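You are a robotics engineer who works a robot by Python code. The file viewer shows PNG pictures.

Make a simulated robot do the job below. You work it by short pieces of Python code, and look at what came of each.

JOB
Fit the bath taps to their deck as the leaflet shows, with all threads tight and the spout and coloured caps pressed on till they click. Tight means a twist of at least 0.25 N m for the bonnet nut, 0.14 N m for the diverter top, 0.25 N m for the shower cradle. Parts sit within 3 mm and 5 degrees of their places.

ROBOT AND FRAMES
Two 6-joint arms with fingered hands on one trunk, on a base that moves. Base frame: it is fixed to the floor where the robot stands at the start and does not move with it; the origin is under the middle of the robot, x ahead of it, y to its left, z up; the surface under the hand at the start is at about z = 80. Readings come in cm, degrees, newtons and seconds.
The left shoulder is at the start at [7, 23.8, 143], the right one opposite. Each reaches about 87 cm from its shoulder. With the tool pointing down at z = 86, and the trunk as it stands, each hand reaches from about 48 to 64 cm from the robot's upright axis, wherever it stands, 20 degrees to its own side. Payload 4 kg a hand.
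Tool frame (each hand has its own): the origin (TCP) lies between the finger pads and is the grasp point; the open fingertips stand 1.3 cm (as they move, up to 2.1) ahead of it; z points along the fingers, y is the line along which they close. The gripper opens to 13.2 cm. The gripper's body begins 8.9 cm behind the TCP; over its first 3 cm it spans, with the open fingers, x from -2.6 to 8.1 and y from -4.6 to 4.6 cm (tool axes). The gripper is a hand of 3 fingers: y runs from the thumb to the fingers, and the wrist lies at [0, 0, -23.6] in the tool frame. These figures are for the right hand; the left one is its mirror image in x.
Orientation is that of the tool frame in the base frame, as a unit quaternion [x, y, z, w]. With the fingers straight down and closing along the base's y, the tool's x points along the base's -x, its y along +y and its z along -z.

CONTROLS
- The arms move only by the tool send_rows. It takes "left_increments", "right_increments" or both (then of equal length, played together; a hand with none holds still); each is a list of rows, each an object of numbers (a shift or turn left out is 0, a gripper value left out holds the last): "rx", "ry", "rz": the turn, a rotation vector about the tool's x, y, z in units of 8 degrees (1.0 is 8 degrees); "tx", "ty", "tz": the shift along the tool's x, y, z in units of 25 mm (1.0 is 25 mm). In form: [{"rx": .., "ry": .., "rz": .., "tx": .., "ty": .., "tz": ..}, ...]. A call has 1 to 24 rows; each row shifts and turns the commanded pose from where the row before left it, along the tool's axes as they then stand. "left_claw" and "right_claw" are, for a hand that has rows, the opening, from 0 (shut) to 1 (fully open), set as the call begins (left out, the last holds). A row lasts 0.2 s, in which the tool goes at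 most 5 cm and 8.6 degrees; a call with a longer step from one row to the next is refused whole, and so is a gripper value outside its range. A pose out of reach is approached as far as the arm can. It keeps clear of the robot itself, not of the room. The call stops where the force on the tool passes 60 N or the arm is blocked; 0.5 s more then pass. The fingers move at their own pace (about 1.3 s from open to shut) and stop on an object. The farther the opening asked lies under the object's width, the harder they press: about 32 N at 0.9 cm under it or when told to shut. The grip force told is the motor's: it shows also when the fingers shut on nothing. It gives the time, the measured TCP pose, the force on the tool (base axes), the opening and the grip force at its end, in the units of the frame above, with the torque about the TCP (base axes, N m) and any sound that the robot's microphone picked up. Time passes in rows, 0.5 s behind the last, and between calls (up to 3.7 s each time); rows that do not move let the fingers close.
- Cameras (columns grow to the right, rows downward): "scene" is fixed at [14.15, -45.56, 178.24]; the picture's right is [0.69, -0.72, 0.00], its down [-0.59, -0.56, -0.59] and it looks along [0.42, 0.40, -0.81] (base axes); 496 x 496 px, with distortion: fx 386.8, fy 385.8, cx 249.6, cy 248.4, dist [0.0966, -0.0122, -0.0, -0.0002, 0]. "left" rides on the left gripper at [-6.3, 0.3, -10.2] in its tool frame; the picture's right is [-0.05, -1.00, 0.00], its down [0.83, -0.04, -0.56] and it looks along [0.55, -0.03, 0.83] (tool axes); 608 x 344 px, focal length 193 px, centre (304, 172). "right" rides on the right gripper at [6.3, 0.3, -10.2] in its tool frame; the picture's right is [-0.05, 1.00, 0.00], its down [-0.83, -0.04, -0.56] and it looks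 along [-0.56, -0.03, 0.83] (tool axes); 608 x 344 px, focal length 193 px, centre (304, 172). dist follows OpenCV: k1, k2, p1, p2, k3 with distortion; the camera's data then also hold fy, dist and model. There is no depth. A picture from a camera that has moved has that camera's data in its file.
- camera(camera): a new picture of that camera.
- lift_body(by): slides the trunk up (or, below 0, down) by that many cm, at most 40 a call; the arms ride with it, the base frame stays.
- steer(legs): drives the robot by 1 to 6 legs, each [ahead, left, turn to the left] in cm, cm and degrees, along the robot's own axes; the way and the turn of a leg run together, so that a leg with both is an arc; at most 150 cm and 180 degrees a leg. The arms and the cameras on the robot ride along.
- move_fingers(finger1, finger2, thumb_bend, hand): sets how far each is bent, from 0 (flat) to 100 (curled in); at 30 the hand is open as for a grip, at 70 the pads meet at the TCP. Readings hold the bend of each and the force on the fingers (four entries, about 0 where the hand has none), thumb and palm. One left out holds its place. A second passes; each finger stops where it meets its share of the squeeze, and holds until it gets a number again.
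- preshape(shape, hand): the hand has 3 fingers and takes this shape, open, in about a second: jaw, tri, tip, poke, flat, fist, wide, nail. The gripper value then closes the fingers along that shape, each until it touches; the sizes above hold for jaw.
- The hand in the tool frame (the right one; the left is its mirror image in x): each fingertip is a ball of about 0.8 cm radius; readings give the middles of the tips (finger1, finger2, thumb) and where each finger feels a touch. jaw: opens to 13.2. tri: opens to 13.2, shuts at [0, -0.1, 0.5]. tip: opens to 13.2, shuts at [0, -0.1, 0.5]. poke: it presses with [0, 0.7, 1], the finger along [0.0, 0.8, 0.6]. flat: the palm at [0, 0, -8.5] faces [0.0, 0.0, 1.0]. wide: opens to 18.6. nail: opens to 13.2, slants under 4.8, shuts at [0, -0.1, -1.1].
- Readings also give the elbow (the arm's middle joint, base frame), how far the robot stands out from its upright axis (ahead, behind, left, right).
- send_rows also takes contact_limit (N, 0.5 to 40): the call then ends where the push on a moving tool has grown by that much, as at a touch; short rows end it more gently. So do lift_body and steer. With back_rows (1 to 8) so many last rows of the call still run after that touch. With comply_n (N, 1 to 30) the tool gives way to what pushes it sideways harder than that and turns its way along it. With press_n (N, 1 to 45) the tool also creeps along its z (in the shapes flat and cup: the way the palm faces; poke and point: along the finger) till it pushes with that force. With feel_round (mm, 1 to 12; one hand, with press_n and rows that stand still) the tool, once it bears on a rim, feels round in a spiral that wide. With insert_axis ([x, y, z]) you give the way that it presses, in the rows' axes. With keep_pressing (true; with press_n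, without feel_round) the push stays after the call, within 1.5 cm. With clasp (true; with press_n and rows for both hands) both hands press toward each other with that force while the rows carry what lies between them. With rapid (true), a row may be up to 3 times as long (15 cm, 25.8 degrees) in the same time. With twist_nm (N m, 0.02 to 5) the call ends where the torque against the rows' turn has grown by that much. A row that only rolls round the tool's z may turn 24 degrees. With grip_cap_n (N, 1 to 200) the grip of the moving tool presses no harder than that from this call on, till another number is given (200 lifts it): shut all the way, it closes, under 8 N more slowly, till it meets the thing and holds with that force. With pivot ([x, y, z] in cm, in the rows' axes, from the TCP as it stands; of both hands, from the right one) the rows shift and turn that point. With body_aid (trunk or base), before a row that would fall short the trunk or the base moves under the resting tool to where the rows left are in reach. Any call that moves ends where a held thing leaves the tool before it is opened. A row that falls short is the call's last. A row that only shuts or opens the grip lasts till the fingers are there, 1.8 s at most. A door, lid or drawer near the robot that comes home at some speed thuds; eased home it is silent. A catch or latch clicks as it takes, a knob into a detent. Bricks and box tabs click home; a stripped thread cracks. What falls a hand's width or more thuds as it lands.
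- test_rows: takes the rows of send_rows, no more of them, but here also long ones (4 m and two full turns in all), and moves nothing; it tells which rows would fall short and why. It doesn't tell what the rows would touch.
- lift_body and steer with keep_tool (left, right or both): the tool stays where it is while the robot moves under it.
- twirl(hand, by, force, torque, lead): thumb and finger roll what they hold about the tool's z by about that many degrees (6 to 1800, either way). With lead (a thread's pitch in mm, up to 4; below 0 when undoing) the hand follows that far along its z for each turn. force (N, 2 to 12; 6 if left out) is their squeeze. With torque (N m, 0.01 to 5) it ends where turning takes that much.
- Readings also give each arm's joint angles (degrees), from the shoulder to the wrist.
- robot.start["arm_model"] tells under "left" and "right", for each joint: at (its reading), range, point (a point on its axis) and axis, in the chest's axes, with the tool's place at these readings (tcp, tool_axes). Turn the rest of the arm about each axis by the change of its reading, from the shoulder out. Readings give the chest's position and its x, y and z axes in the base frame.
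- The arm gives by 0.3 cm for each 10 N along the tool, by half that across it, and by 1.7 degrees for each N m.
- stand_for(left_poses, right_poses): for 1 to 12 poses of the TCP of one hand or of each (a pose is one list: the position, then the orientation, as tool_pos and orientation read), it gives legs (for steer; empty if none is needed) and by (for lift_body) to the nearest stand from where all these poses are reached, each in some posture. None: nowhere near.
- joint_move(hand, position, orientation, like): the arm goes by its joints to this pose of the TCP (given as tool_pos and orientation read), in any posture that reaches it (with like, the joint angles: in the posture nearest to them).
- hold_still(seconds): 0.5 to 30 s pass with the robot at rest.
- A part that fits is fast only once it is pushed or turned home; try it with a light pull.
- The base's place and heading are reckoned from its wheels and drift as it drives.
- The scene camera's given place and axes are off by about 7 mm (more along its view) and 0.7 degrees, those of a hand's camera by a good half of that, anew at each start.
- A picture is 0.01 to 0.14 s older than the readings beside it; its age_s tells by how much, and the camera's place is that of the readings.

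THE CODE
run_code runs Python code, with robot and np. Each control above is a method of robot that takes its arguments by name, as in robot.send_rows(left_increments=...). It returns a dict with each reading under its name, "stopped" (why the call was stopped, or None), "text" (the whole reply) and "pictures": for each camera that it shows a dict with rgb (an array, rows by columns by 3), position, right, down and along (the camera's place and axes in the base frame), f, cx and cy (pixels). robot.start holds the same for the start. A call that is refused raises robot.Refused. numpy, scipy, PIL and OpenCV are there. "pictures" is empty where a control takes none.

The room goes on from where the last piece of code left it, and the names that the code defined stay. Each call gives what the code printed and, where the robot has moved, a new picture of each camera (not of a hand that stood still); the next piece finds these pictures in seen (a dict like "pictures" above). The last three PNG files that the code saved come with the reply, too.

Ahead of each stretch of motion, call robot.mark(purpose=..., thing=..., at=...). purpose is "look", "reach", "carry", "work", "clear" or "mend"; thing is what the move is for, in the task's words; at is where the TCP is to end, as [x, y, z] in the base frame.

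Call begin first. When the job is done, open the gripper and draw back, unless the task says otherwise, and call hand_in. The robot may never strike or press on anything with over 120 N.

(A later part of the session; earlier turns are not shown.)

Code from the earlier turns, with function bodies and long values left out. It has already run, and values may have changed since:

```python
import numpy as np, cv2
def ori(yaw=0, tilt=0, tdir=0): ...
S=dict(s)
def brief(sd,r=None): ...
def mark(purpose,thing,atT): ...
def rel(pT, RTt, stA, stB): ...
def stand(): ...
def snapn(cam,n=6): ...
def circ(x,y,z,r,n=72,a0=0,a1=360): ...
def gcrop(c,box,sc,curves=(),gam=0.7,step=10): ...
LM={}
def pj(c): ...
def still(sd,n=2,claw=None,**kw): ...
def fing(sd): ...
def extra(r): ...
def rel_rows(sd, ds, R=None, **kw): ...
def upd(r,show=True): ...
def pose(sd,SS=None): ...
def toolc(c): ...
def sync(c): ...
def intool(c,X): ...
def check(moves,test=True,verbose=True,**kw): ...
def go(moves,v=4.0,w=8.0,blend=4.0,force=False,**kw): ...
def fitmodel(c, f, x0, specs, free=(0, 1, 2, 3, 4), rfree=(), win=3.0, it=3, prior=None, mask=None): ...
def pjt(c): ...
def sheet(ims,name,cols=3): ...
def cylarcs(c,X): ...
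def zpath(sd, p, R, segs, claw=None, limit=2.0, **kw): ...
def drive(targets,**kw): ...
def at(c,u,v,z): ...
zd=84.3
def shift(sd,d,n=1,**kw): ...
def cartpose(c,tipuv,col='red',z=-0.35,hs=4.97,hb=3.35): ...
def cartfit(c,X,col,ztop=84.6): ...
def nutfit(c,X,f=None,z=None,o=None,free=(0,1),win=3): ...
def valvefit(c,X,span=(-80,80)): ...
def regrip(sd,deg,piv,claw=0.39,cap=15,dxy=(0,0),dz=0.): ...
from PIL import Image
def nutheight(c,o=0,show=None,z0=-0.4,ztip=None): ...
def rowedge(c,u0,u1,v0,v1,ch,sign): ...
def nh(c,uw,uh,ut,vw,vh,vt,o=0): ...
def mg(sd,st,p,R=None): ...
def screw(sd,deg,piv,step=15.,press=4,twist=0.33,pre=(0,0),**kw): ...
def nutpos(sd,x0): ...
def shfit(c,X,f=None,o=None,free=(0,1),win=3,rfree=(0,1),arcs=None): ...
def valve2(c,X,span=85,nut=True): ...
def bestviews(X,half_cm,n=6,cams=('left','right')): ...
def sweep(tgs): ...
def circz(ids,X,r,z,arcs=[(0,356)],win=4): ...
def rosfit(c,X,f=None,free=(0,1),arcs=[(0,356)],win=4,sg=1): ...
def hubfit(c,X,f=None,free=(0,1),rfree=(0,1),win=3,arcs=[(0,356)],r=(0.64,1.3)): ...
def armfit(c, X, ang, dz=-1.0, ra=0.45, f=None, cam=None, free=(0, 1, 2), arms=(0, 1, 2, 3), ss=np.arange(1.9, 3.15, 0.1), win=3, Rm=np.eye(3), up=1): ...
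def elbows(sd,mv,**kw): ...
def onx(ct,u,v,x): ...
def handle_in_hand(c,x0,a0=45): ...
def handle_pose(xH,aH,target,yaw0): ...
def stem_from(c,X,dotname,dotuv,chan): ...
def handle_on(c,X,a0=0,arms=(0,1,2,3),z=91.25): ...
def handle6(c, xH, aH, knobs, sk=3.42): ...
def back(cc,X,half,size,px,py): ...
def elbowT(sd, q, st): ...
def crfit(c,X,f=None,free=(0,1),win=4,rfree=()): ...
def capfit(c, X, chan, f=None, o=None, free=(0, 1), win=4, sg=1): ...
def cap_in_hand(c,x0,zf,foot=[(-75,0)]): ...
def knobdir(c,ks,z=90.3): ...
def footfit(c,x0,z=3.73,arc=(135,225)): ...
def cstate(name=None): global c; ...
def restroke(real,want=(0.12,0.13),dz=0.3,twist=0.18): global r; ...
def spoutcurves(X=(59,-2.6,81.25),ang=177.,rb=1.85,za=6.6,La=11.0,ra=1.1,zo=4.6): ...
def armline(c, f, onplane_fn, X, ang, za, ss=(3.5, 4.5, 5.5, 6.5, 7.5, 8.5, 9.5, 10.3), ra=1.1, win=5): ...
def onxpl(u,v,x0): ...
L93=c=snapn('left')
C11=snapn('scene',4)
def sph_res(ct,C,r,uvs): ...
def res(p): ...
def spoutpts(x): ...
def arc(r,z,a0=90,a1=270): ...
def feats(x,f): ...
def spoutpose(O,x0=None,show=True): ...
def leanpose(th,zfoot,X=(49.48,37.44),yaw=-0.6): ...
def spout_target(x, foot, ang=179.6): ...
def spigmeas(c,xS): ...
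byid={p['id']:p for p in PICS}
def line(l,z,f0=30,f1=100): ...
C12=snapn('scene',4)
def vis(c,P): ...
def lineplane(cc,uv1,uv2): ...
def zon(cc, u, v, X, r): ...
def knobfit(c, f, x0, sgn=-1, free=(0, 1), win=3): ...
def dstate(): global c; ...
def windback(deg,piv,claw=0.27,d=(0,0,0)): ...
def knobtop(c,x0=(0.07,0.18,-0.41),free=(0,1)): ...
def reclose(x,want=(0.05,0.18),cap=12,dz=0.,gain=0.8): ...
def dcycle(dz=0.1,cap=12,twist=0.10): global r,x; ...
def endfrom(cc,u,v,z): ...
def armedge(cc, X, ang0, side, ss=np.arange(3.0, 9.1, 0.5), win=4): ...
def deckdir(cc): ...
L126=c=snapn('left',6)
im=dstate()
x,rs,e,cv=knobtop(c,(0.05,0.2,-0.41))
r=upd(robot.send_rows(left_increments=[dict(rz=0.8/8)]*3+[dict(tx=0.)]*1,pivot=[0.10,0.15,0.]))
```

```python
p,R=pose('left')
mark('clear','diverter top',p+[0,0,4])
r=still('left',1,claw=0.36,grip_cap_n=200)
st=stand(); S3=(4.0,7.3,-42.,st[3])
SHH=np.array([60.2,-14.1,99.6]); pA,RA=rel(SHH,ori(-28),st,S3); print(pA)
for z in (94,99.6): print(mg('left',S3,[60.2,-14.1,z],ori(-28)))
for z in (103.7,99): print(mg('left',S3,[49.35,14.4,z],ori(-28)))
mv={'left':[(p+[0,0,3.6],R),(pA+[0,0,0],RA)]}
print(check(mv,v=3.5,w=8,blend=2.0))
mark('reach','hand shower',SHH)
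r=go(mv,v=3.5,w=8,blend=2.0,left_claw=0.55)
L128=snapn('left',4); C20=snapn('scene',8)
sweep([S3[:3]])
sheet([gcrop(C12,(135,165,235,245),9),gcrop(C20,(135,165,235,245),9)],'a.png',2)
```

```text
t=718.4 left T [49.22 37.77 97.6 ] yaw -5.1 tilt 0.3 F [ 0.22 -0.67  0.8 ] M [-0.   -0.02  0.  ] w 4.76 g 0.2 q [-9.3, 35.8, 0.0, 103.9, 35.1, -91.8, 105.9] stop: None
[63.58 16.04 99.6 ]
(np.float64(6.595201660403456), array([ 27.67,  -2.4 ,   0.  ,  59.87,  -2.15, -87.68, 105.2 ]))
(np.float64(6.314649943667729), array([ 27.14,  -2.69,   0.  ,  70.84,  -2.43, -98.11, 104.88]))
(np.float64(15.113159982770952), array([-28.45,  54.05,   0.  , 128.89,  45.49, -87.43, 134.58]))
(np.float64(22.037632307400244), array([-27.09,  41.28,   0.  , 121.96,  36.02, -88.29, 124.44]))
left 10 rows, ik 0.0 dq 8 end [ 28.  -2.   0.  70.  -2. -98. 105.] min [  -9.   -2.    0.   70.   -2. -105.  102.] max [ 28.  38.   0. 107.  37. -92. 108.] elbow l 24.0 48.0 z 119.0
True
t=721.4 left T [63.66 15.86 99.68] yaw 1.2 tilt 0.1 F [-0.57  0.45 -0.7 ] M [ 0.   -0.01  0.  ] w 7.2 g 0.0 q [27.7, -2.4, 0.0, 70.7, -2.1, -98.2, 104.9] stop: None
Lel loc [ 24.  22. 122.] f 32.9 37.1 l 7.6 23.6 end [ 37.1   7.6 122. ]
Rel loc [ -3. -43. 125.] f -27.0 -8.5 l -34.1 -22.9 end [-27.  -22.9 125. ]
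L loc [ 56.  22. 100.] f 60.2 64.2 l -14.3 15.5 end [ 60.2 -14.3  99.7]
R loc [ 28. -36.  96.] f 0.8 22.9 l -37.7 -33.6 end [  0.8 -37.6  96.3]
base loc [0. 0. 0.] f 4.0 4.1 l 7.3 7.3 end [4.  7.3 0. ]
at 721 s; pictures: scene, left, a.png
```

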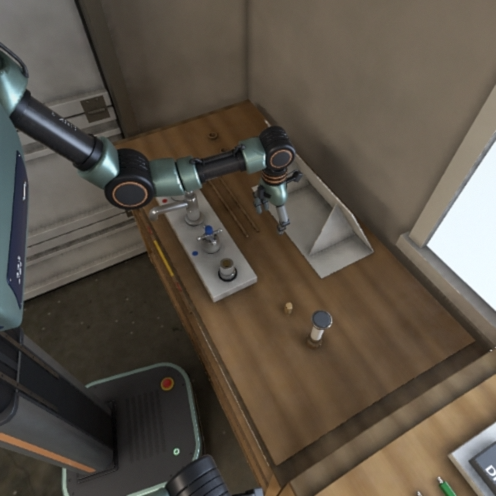

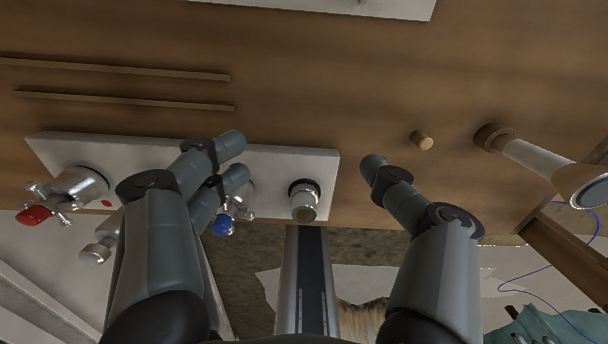

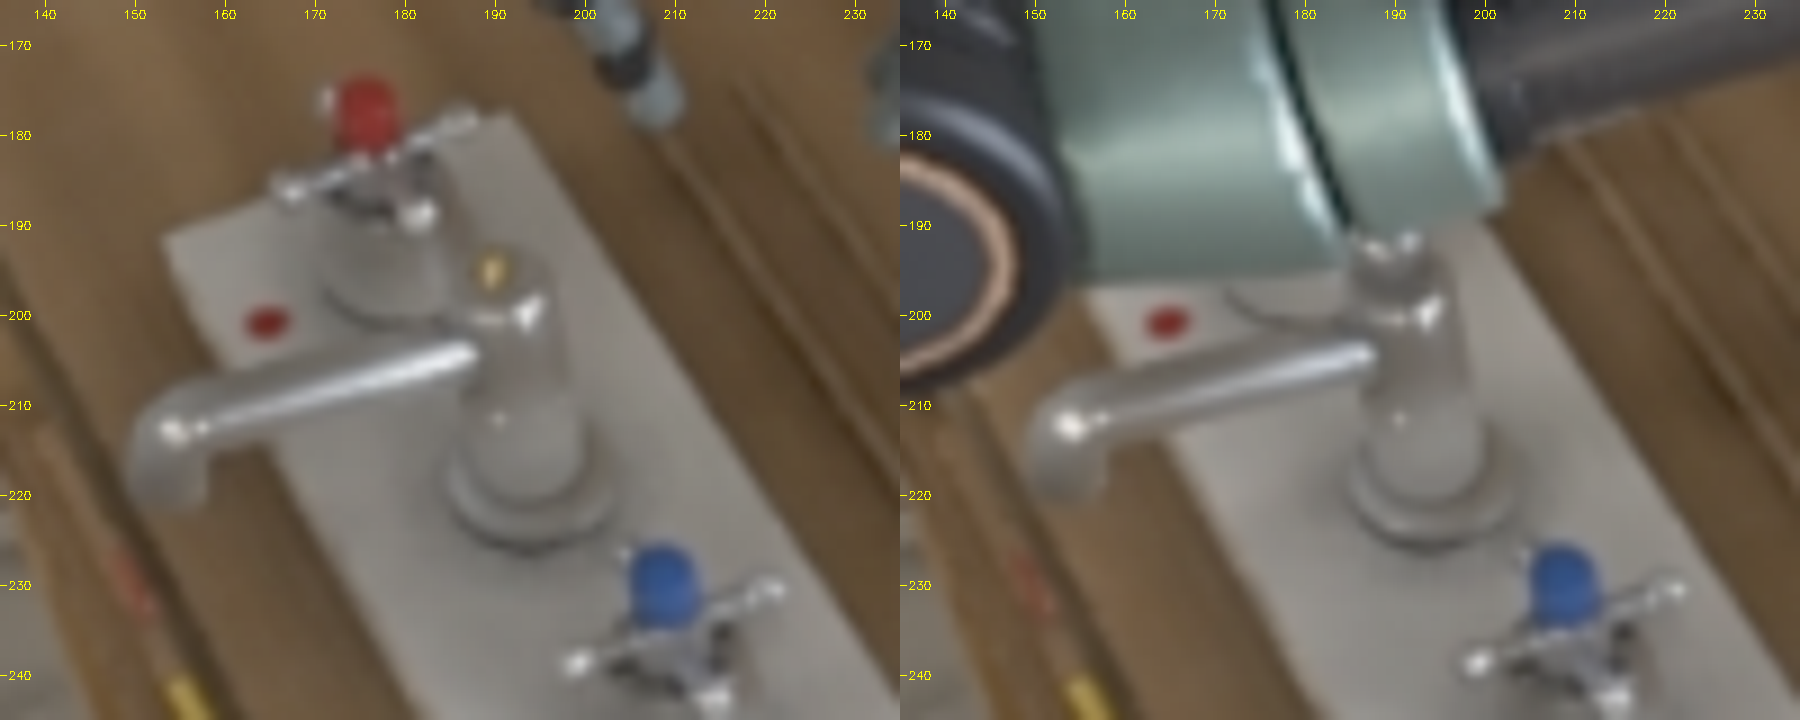

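```python
r=drive([S3[:3]]); brief('left',r)
L129=c=snapn('left',8)
xs,rs,e,cvs=fitmodel(c,pj(c),[60.1,-14.0,95,0,0],[(2.45,0,[(0,356)],0)],free=(0,1),win=8,it=4); print('shower rim',xs,rs,e,intool(c,xs[:3]))
Image.fromarray(gcrop(c,(0,0,608,344),3,[cvs[0],vis(c,circ(49.35,14.4,89.7,1.86,30))],step=50)).save('a.png')
def shcurves(X,z0=81.25):
    return [circ(X[0],X[1],z0+dz,r_,36) for r_,dz in ((2.05,0),(2.05,1.55),(1.1,3.0),(1.35,10.7),(2.45,13.75))]
sheet([gcrop(L93,(390,85,608,300),4.3,[pj(L93)(k_) for k_ in shcurves((60.12,-14.15))]),gcrop(byid[159],(270,150,370,344),4.8,[pj(byid[159])(k_) for k_ in shcurves((60.3,-13.8))])],'b.png',2)
```

```text
stand [  4.25   7.03 -42.21 148.79] stop: None
t=723.5 left T [ 60.2  -14.6   99.54] yaw -28.2 tilt 0.2 F [-0.09  0.29  0.8 ] M [-0.01 -0.    0.01] w 7.2 g 0.0 q [27.7, -2.4, 0.0, 70.6, -2.1, -98.2, 104.8] stop: None
shower rim [ 60.37 -13.79  95.     0.     0.  ] [2.45] 0.595210034079457 [0.19 0.59 4.54]
at 723 s; pictures: scene, right, left, a.png, b.png
```

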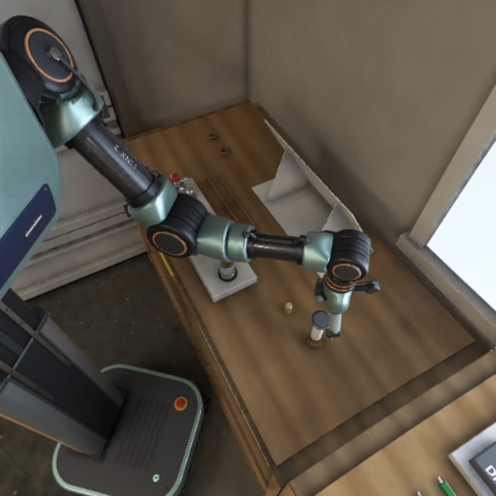

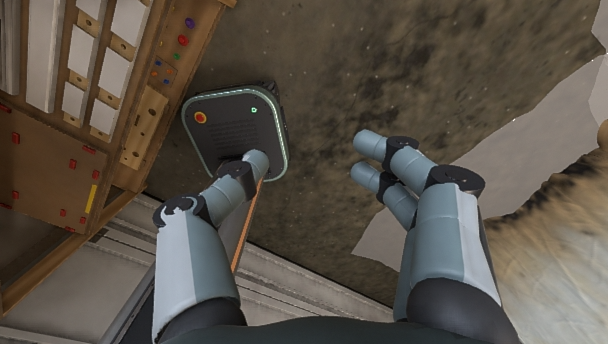

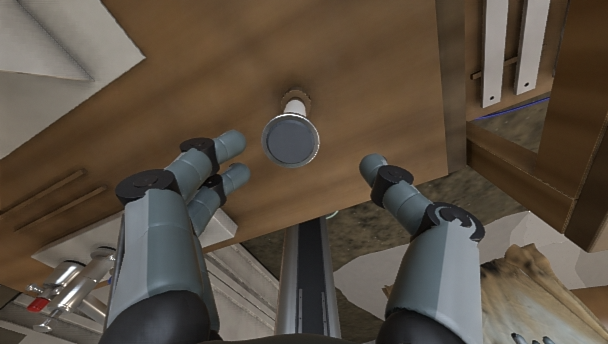

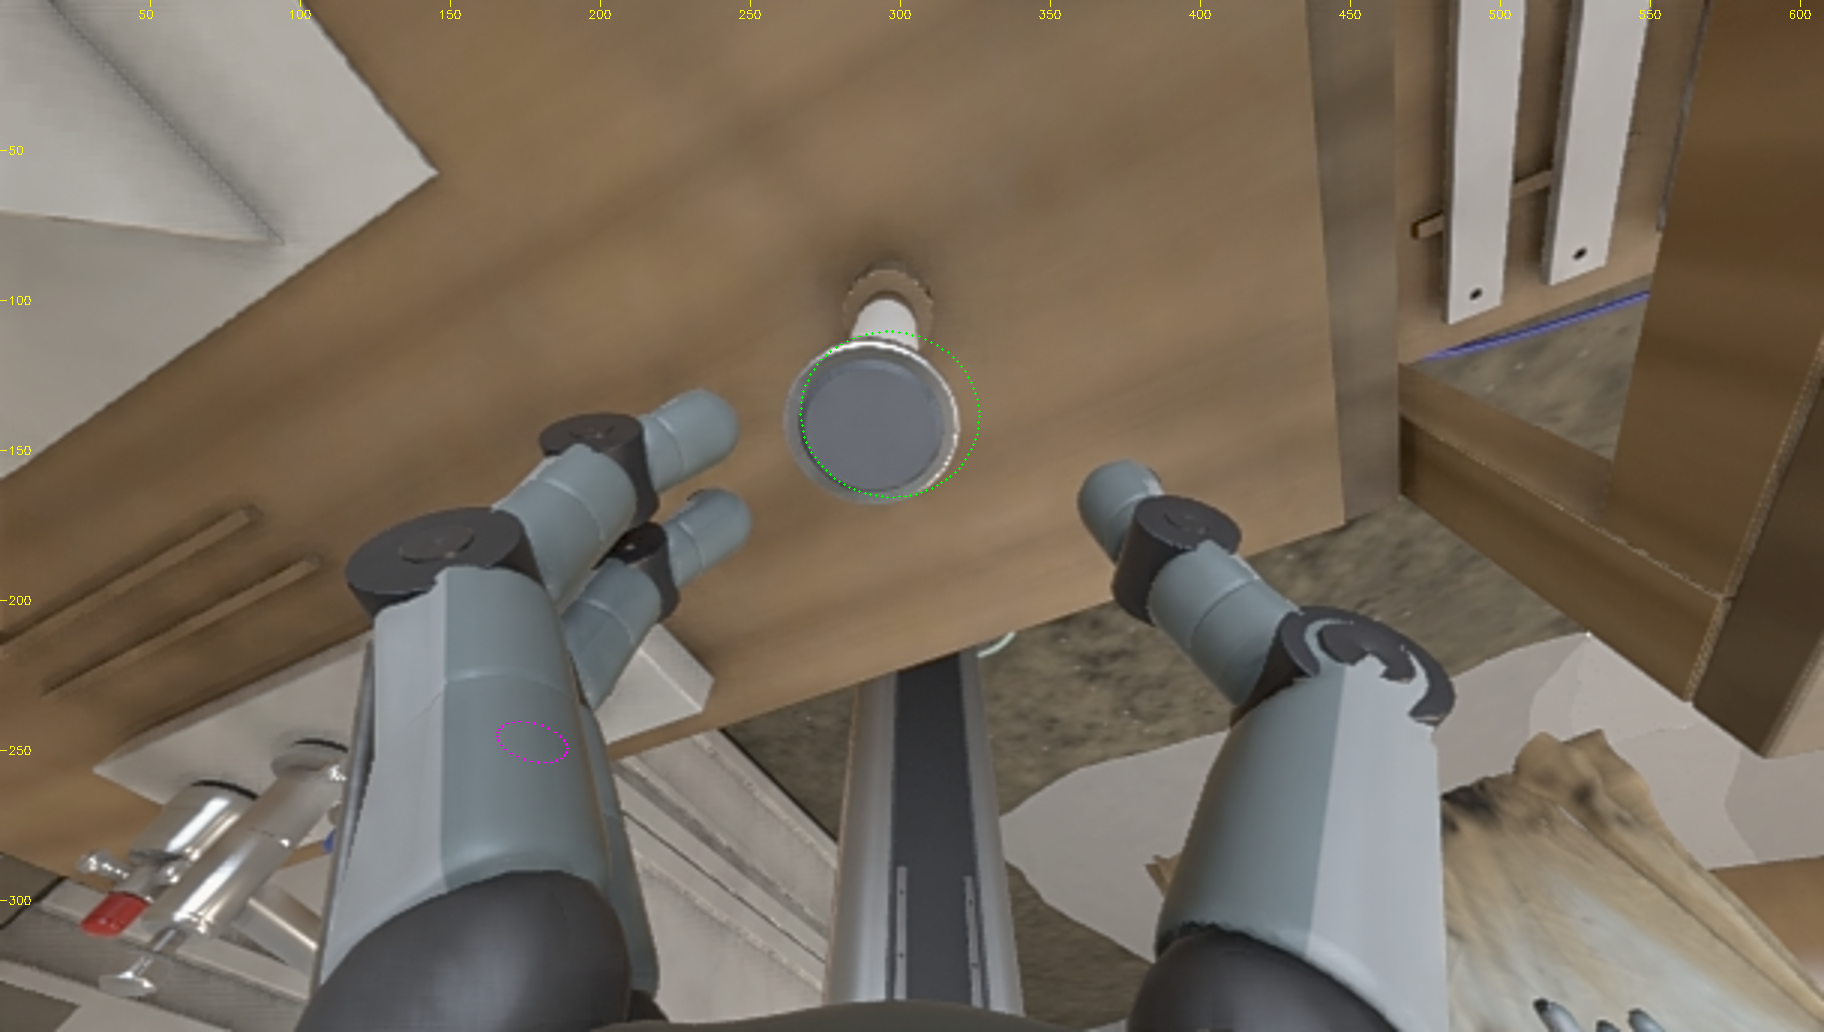

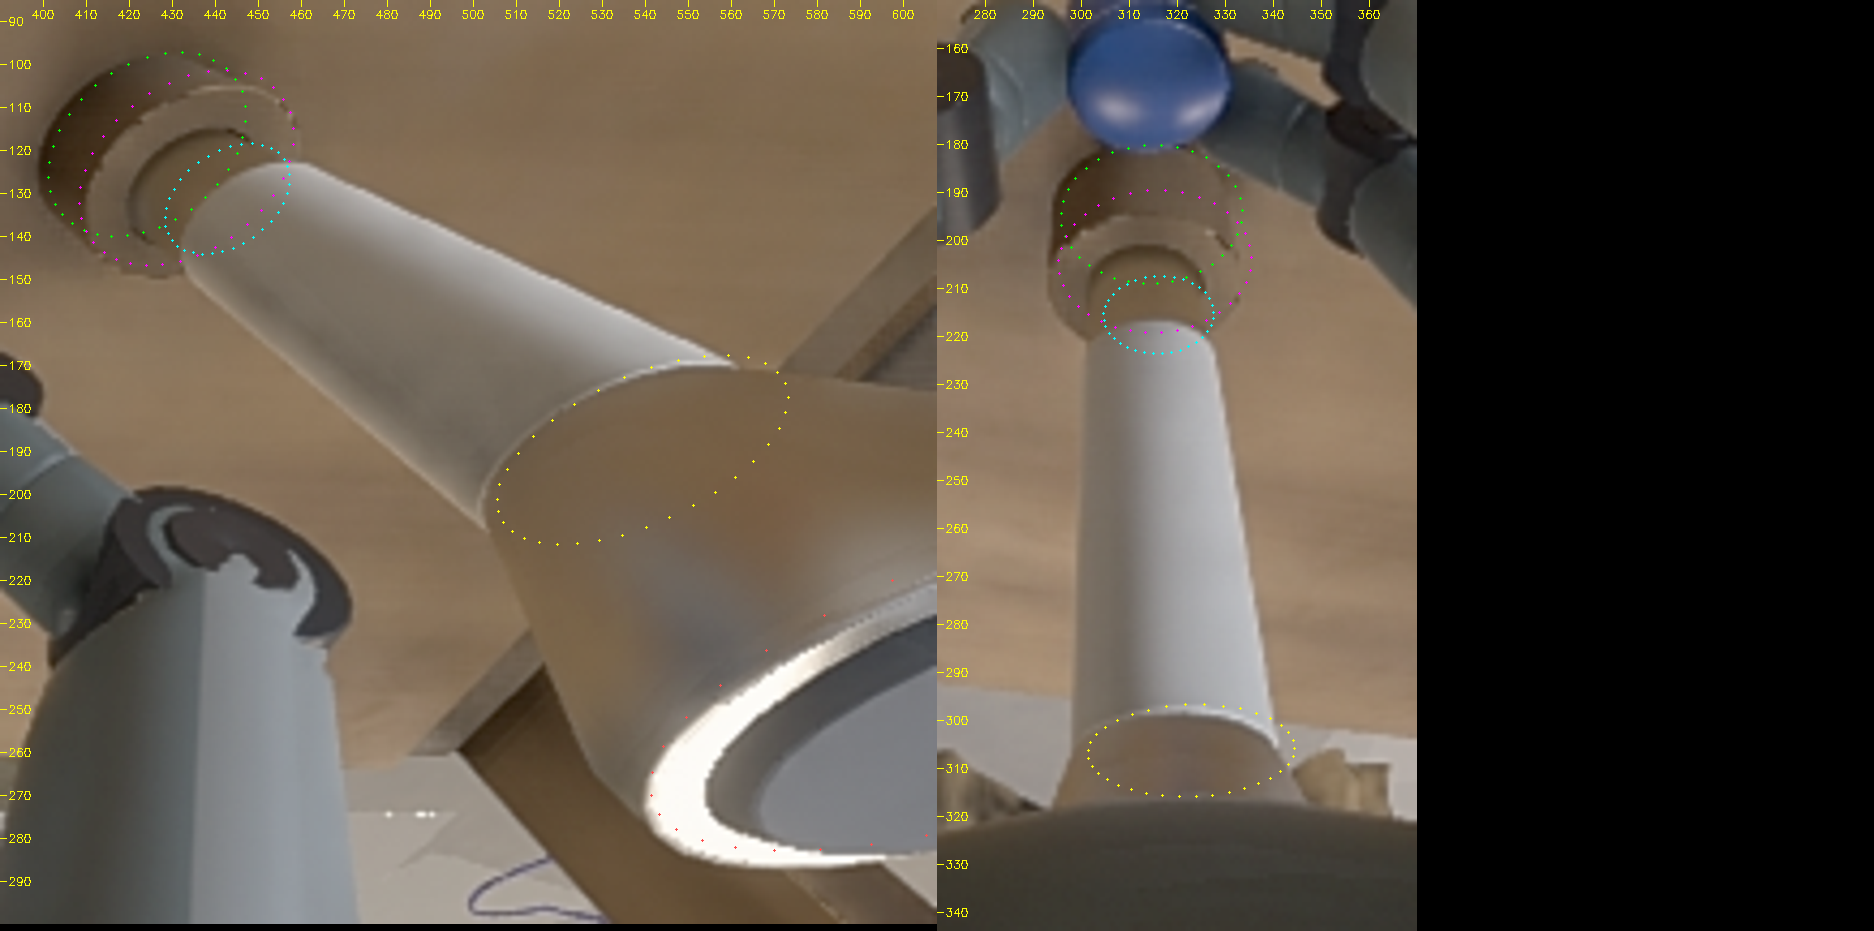

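```python
C21=snapn('scene',8)
X0=at(c,290.7,140.3,95.0)
xs,rs,e,cvs=fitmodel(c,pj(c),[*X0,0,0],[(2.42,0,[(0,356)],0)],free=(0,1),rfree=(0,),win=2.5); print('rim',xs[:3],rs,round(e,2),intool(c,xs[:3]))
xf,rs,e,cvf=fitmodel(c,pj(c),[X0[0],X0[1],95.05,0,0],[(1.98,0,[(0,356)],-0)],free=(0,1),rfree=(0,),win=2); print('face',xf[:3],rs,round(e,2))
a=cylarcs(c,X0)+180
xc,rs,e,cvc=fitmodel(c,pj(c),[*at(c,296,100,83.45)[:2],83.45,0,0],[(2.0,0,[(a-100,a+100)],0)],free=(0,1),rfree=(0,),win=3); print('cup',xc[:3],rs,round(e,2),intool(c,xc[:3]))
print('leaflet corner',at(c,145.8,57.8,81.41)-LM['sNR'])
sheet([gcrop(c,(250,75,335,180),7,[cvs[0],cvf[0],cvc[0]]),gcrop(C11,(295,300,350,360),12),gcrop(C21,(295,300,350,360),12)],'a.png',3)
```

```text
rim [ 60.46 -13.45  95.  ] [2.22] 0.43 [0.28 0.93 4.54]
face [ 60.49 -13.47  95.05] [2.16] 0.43
cup [ 60.47 -13.24  83.45] [1.95] 0.16 [ 0.36  1.12 16.09]
leaflet corner [ 0.11  0.27 -0.  ]
at 723 s; pictures: a.png
```

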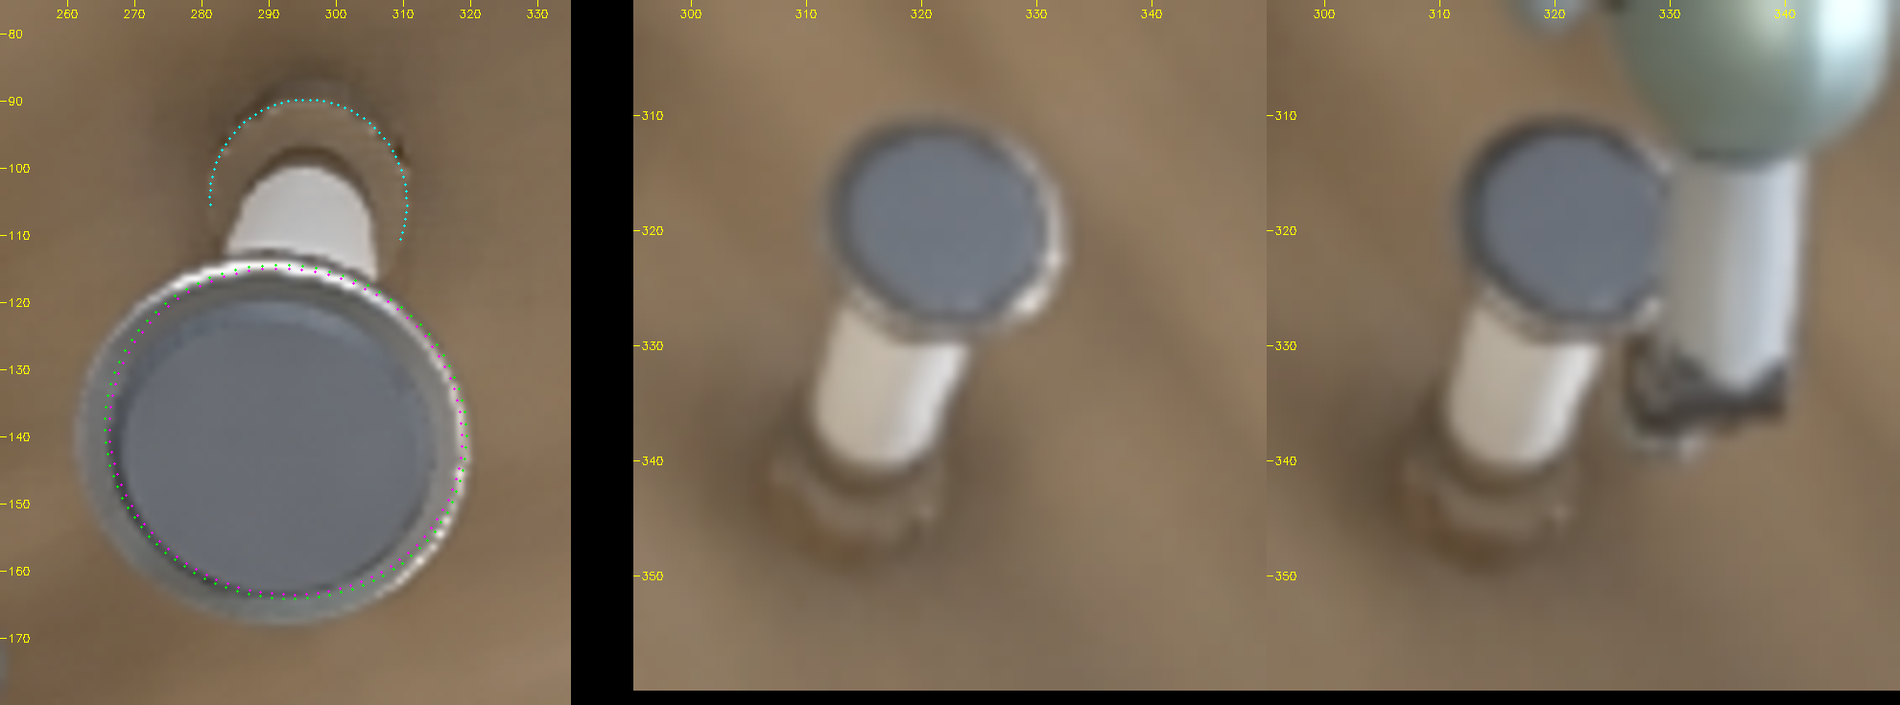

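```python
X0=at(c,290.5,140.8,95.0); print(X0,intool(c,X0))
sync(c); Rg=ori(-28); SHX=(X0[:2]+xc[:2])/2; tg=np.array([*SHX,91.8])-Rg@np.array([0.1,0.19,0])
print(mg('left',stand(),tg,Rg))
mark('reach','hand shower',tg)
r=zpath('left',tg,Rg,[(5.4,0.9),(0,0.8)],limit=3.0)
L130=c=snapn('left',8); p,R=toolc(c); print(p)
xc2,rs,e,cvc=fitmodel(c,pj(c),[*SHX,83.45,0,0],[(1.95,0,[(a-100,a+100)],0)],free=(0,1),win=4); print('cup',xc2[:3],rs,round(e,2),intool(c,xc2[:3]))
Image.fromarray(gcrop(c,(210,80,400,280),5,[cvc[0]]+[pj(c)(k_) for k_ in shcurves(xc2)[3:]])).save('a.png')
```

```text
[ 60.57 -13.31  95.  ] [0.24 1.11 4.54]
(np.float64(7.647646439818889), array([ 27.03,  -1.35,   0.  ,  56.89,  -1.23, -84.04, 104.95]))
t=727.1 left T [ 60.66 -13.72  91.86] yaw -28.2 tilt 0.0 F [ 0.34 -0.73 -1.1 ] M [ 0.01 -0.02 -0.05] w 7.2 g 0.1 q [28.2, -1.2, 0.0, 55.7, -1.0, -83.8, 104.7] stop: None
  above ref: 0.06 10 rows
[ 60.49 -13.83  91.88]
cup [ 60.42 -13.52  83.45] [1.95] 0.2 [0.22 0.25 8.43]
at 727 s; pictures: scene, left, a.png
```

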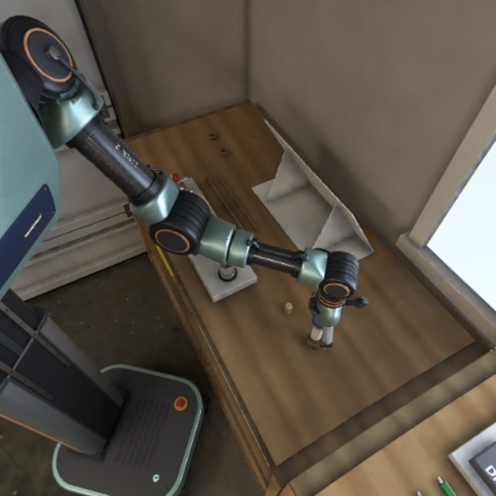

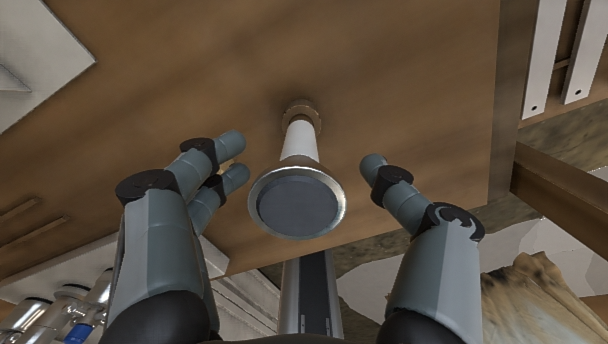

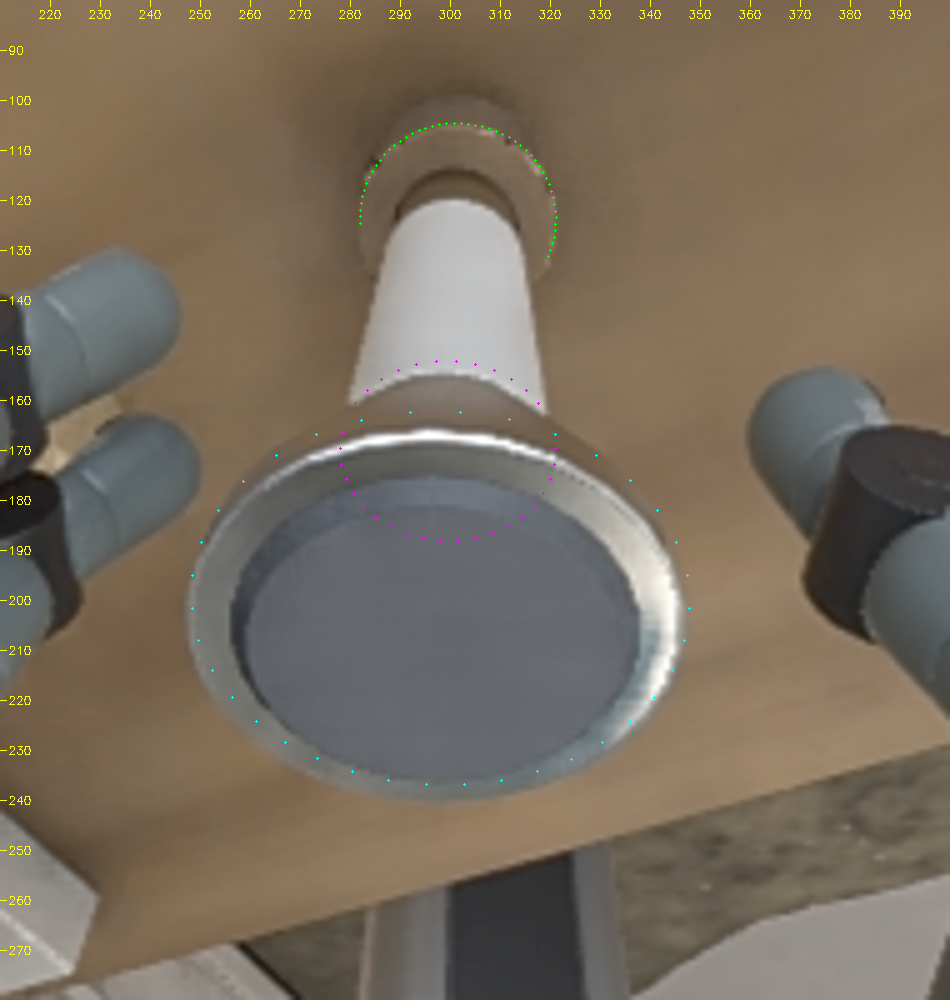

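```python
r=upd(robot.send_rows(left_increments=[dict(tx=0.17/2.5,ty=0.08/2.5)]+[dict(tx=0.)]*7,left_claw=0.0,grip_cap_n=15)); brief('left',r); extra(r); fing('left')
L131=c=snapn('left',8); ims=[gcrop(c,(240,85,360,250),6)]
if S['left_finger_force']>11 and 1.3<S['left_gripper_width']<2.8 and len(S.get('left_touch',[]))==3:
    mark('carry','hand shower',[49.35,14.4,96.8])
    r=rel_rows('left',[[0,0,0.4],[0,0,0.8],[0,0,1.1],[0,0,1.2]]); fing('left')
    L132=c=snapn('left',8); ims.append(gcrop(c,(240,85,360,250),6))
sheet(ims,'a.png',2)
```

```text
t=729.2 left T [ 60.4  -13.5   91.86] yaw -28.2 tilt 0.1 F [-0.32  0.    0.3 ] M [-0.03 -0.01  0.  ] w 1.78 g 7.5 q [27.8, -1.1, 0.0, 56.3, -0.9, -84.0, 104.6] stop: None
  > left_touch: [[-0.74, 1.14, 0.6], [0.8, 1.2, 0.6], [-0.03, -1.33, 0.42]]
  tips [[-1.19, 1.6, 0.61], [1.18, 1.83, 0.6], [-0.01, -2.01, 0.37]] ff [1.4, 1.2, 0.0, 0.1, 2.3, 0.0] bend [65.0, 64.0, 64.0]
at 729 s; pictures: scene, left, a.png
```

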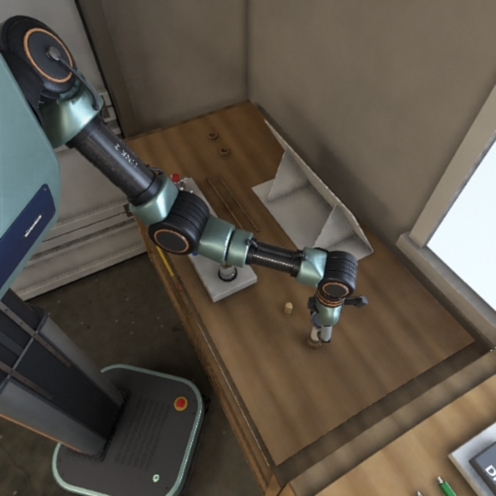

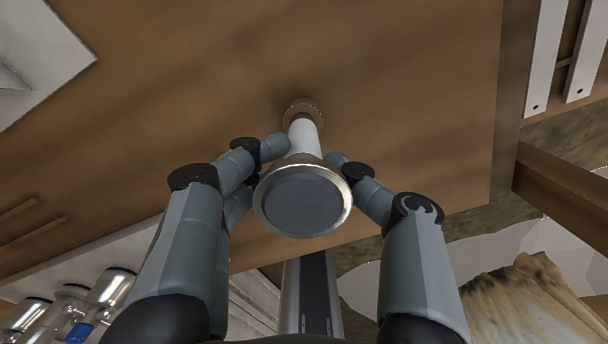

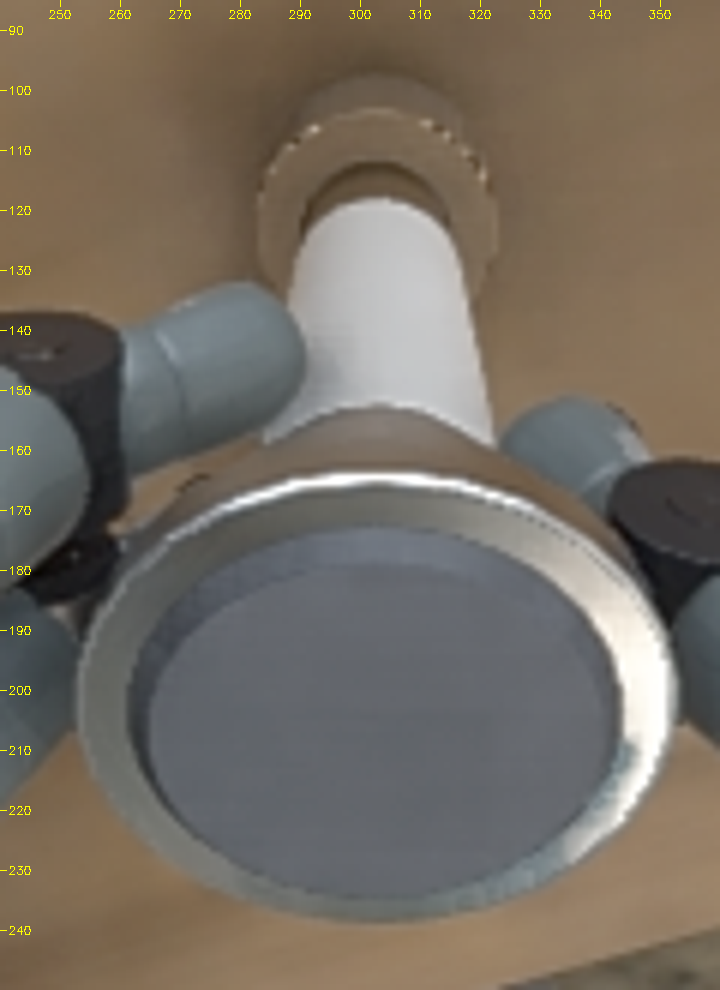

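```python
r=still('left',2); fing('left')
L131=c=snapn('left',8); ims=[gcrop(c,(240,85,360,250),6)]
if S['left_finger_force']>11 and 1.3<S['left_gripper_width']<2.8:
    mark('carry','hand shower',[49.35,14.4,96.8])
    r=rel_rows('left',[[0,0,0.4],[0,0,0.8],[0,0,1.1],[0,0,1.2]]); fing('left')
    L132=c=snapn('left',8); ims.append(gcrop(c,(240,85,360,250),6))
sheet(ims,'a.png',2)
```

```text
t=730.6 left T [ 60.37 -13.56  91.84] yaw -28.2 tilt 0.0 F [-1.16  0.67  0.1 ] M [0.06 0.01 0.03] w 1.82 g 13.0 q [27.8, -1.2, 0.0, 56.4, -1.0, -84.0, 104.7] stop: None
  > left_touch: [[-0.73, 1.09, 0.53], [0.78, 1.24, 0.51], [-0.01, -1.21, 0.39]]
  tips [[-1.22, 1.45, 0.5], [1.2, 1.74, 0.48], [-0.06, -1.88, 0.32]] ff [6.1, 6.0, 0.1, 0.0, 10.8, 0.0] bend [66.0, 65.0, 64.0]
t=731.9 left T [ 60.39 -13.68  95.52] yaw -28.2 tilt 0.1 F [ 0.32 -0.   -1.8 ] M [ 0.01 -0.03  0.01] w 1.85 g 15.3 q [26.4, -1.3, 0.0, 65.1, -1.1, -91.4, 104.6] stop: None
  > left_touch: [[-0.71, 1.09, 0.51], [0.83, 1.21, 0.57], [0.01, -1.29, 0.42]]
  tips [[-1.22, 1.45, 0.5], [1.14, 1.55, 0.44], [-0.06, -1.88, 0.32]] ff [6.9, 7.3, 0.0, 0.0, 12.9, 0.0] bend [66.0, 65.0, 64.0]
at 732 s; pictures: scene, left, a.png
```

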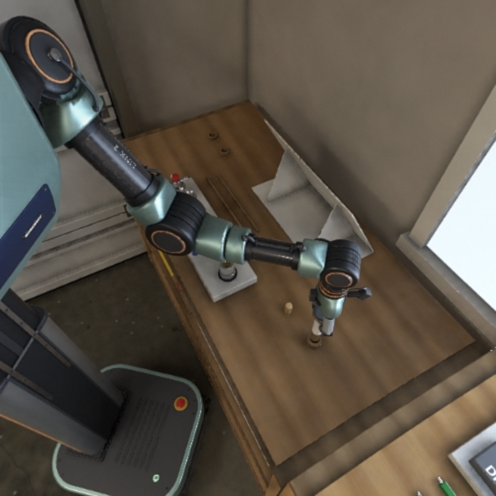

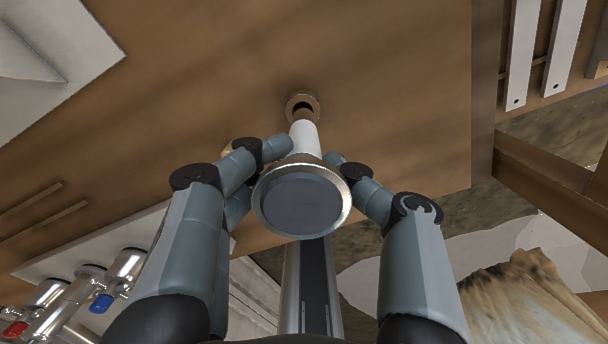

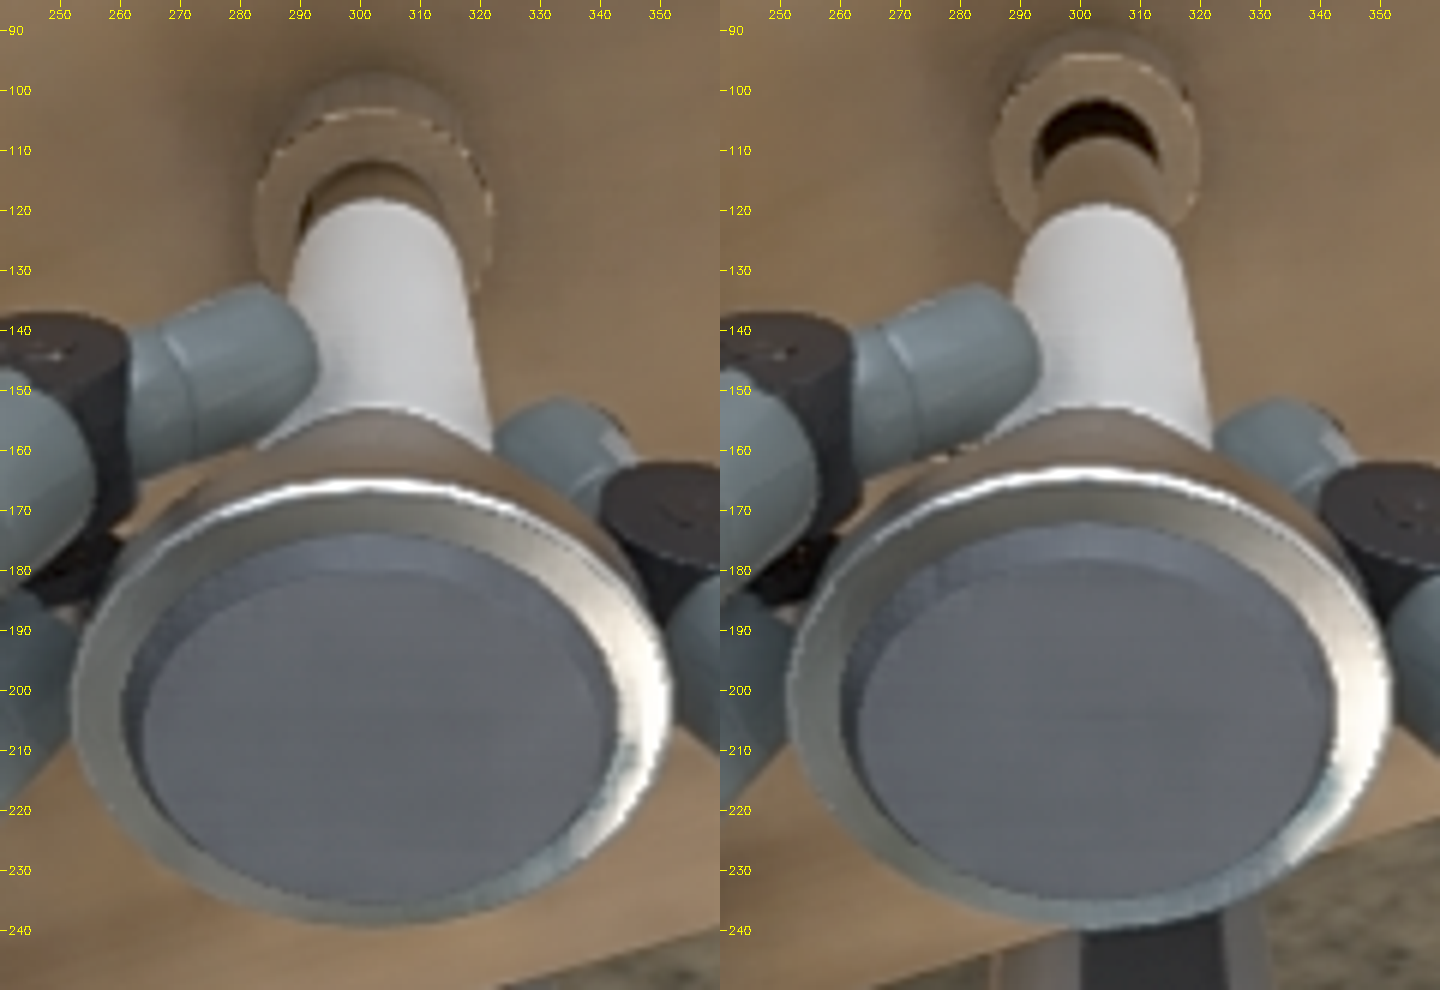

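```python
def showerfit(c,x0=(0.15,0.15,10.6),r_=1.12,rfree=()):
    xb,rs,e,cv=fitmodel(c,pjt(c),[*x0,0,0],[(r_,0,[(105,255)],0)],free=(0,1),rfree=rfree,win=3); print('bottom',xb[:3],rs,round(e,2)); return xb[:3],cv
xb,cvb=showerfit(c); showerfit(c,xb,rfree=(0,))
xw,rs,e,cvw=fitmodel(c,pjt(c),[0.15,0.15,6.6,0,0],[(1.25,0,[(110,250)],0)],free=(0,1),win=3); print('white start',xw[:3],round(e,2))
xw1,rs,e,_=fitmodel(L130,pjt(L130),[0.22,0.25,6.6,0,0],[(1.25,0,[(110,250)],0)],free=(0,1),win=3); print('white start in cup',xw1[:3],round(e,2),'cup at 0.22 0.25')
Rh_=ori(-24); HVs=np.array([49.4,14.75,101.6])-Rh_@np.array([xb[0],xb[1],0])
mv={'left':[([58.5,-9,99.8],ori(-27)),(HVs+[1.2,-3,0.6],Rh_),(HVs,Rh_)]}
print(check(mv,v=3.0,w=8,blend=3))
r=go(mv,v=3.0,w=8,blend=3)
L133=c=snapn('left',8); p,R=toolc(c); print(p)
xb,cvb=showerfit(c,xb)
Image.fromarray(gcrop(c,(260,65,350,165),10,[cvb[0],pj(c)(circ(49.4,14.75,89.65,1.86,40)),pj(c)(circ(49.4,14.75,89.65,1.21,30))])).save('a.png')
```

```text
bottom [ 0.24  0.06 10.6 ] [1.12] 0.08
bottom [ 0.29  0.06 10.6 ] [1.16] 0.06
white start [0.29 0.05 6.6 ] 0.08
white start in cup [0.37 0.28 6.6 ] 0.09 cup at 0.22 0.25
left 12 rows, ik 0.01 dq 9 end [-28.  50.   0. 126.  43. -87. 135.] min [ -28.   -1.    0.   65.   -1. -108.  105.] max [ 26.  50.   0. 126.  43. -87. 135.] elbow l 9.0 43.0 z 118.0
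True
t=735.3 left T [ 49.46  14.7  101.58] yaw -23.8 tilt 0.2 F [ 0.23  0.6  -1.7 ] M [0.04 0.01 0.  ] w 1.81 g 15.3 q [-29.1, 50.8, 0.0, 126.2, 42.4, -86.2, 135.7] stop: None
  > left_touch: [[-0.84, 1.11, 0.48], [0.81, 1.2, 0.51], [0.06, -1.14, 0.43]]
[ 49.32  14.8  101.57]
bottom [ 0.31  0.04 10.6 ] [1.12] 0.11
at 735 s; pictures: scene, left, a.png
```

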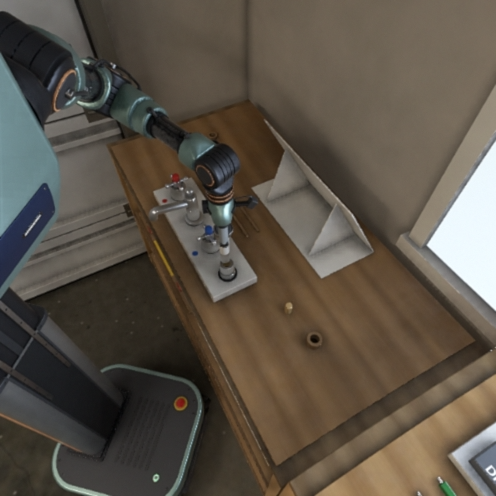

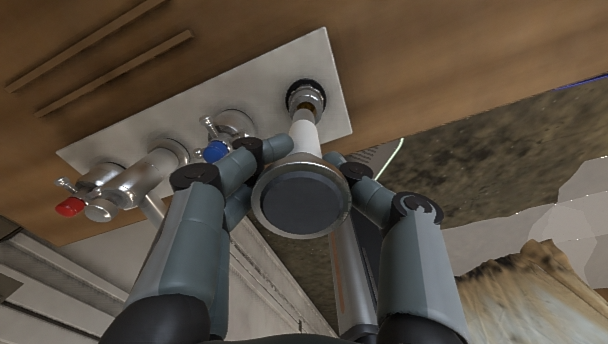

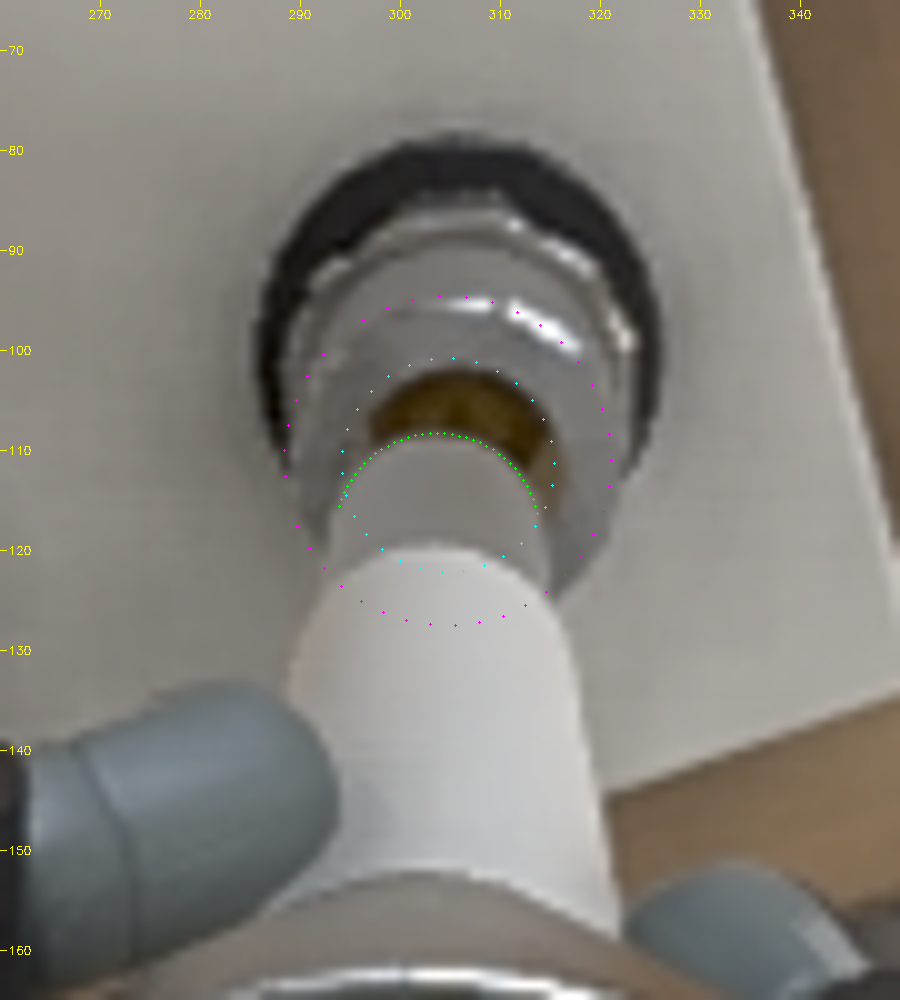

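```python
def borefit(c,X=(49.35,14.65)):
    a=cylarcs(c,[*X,89.65])+180
    x,rs,e,cv=fitmodel(c,pj(c),[*X,89.65,0,0],[(1.21,0,[(a-55,a+55)],0)],free=(0,1),win=2.5); print('bore',x[:3],round(e,2),intool(c,x[:3]))
    xw,rs,e,cvw=fitmodel(c,pj(c),[*X,zd,0,0],[(2.745,0,[(a-95,a+95)],1)],free=(0,1),win=3); print('washer',xw[:3],round(e,2),intool(c,xw[:3]))
    return x[:3],xw[:3],cv+cvw
xB,xW,cv=borefit(c)
sync(c); p,R=pose('left'); CB=0.7*xB[:2]+0.3*xW[:2]
pcS=np.array([0.28,0.04,10.6]); foot=p+R@pcS; print('foot',foot,'target',CB)
d=np.r_[CB-foot[:2],0]; print(d)
r=rel_rows('left',[d*0.5+[0,0,-0.3],d*0.5+[0,0,-0.3],[0,0,-0.2]],contact_limit=2.0)
L134=c=snapn('left',8); p,R=toolc(c); print(p)
xb,cvb=showerfit(c,xb); xB,xW,cv=borefit(c,CB); print('foot',p+R@xb)
Image.fromarray(gcrop(c,(260,65,350,165),10,[cvb[0]]+cv)).save('a.png')
```

```text
bore [49.27 14.66 89.65] 0.05 [ 0.02 -0.18 11.92]
washer [49.36 14.64 84.3 ] 0.12 [-0.06 -0.18 17.27]
foot [49.11 14.97 90.97] target [49.29 14.66]
[ 0.18 -0.31  0.  ]
t=736.4 left T [ 49.65  14.34 100.74] yaw -23.8 tilt 0.2 F [-0.38  0.19 -2.1 ] M [-0.01  0.02 -0.03] w 1.81 g 14.4 q [-27.4, 46.4, 0.0, 124.2, 39.7, -87.9, 132.4] stop: None
  > left_touch: [[-0.79, 1.09, 0.52], [0.9, 1.16, 0.54], [0.04, -1.22, 0.42]]
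[ 49.55  14.43 100.55]
bottom [ 0.35  0.05 10.6 ] [1.12] 0.12
bore [49.14 14.7  89.65] 0.05 [ 0.53  0.05 10.9 ]
washer [49.35 14.68 84.3 ] 0.13 [ 0.35  0.1  16.25]
foot [49.3  14.63 89.95]
at 736 s; pictures: scene, left, a.png
```

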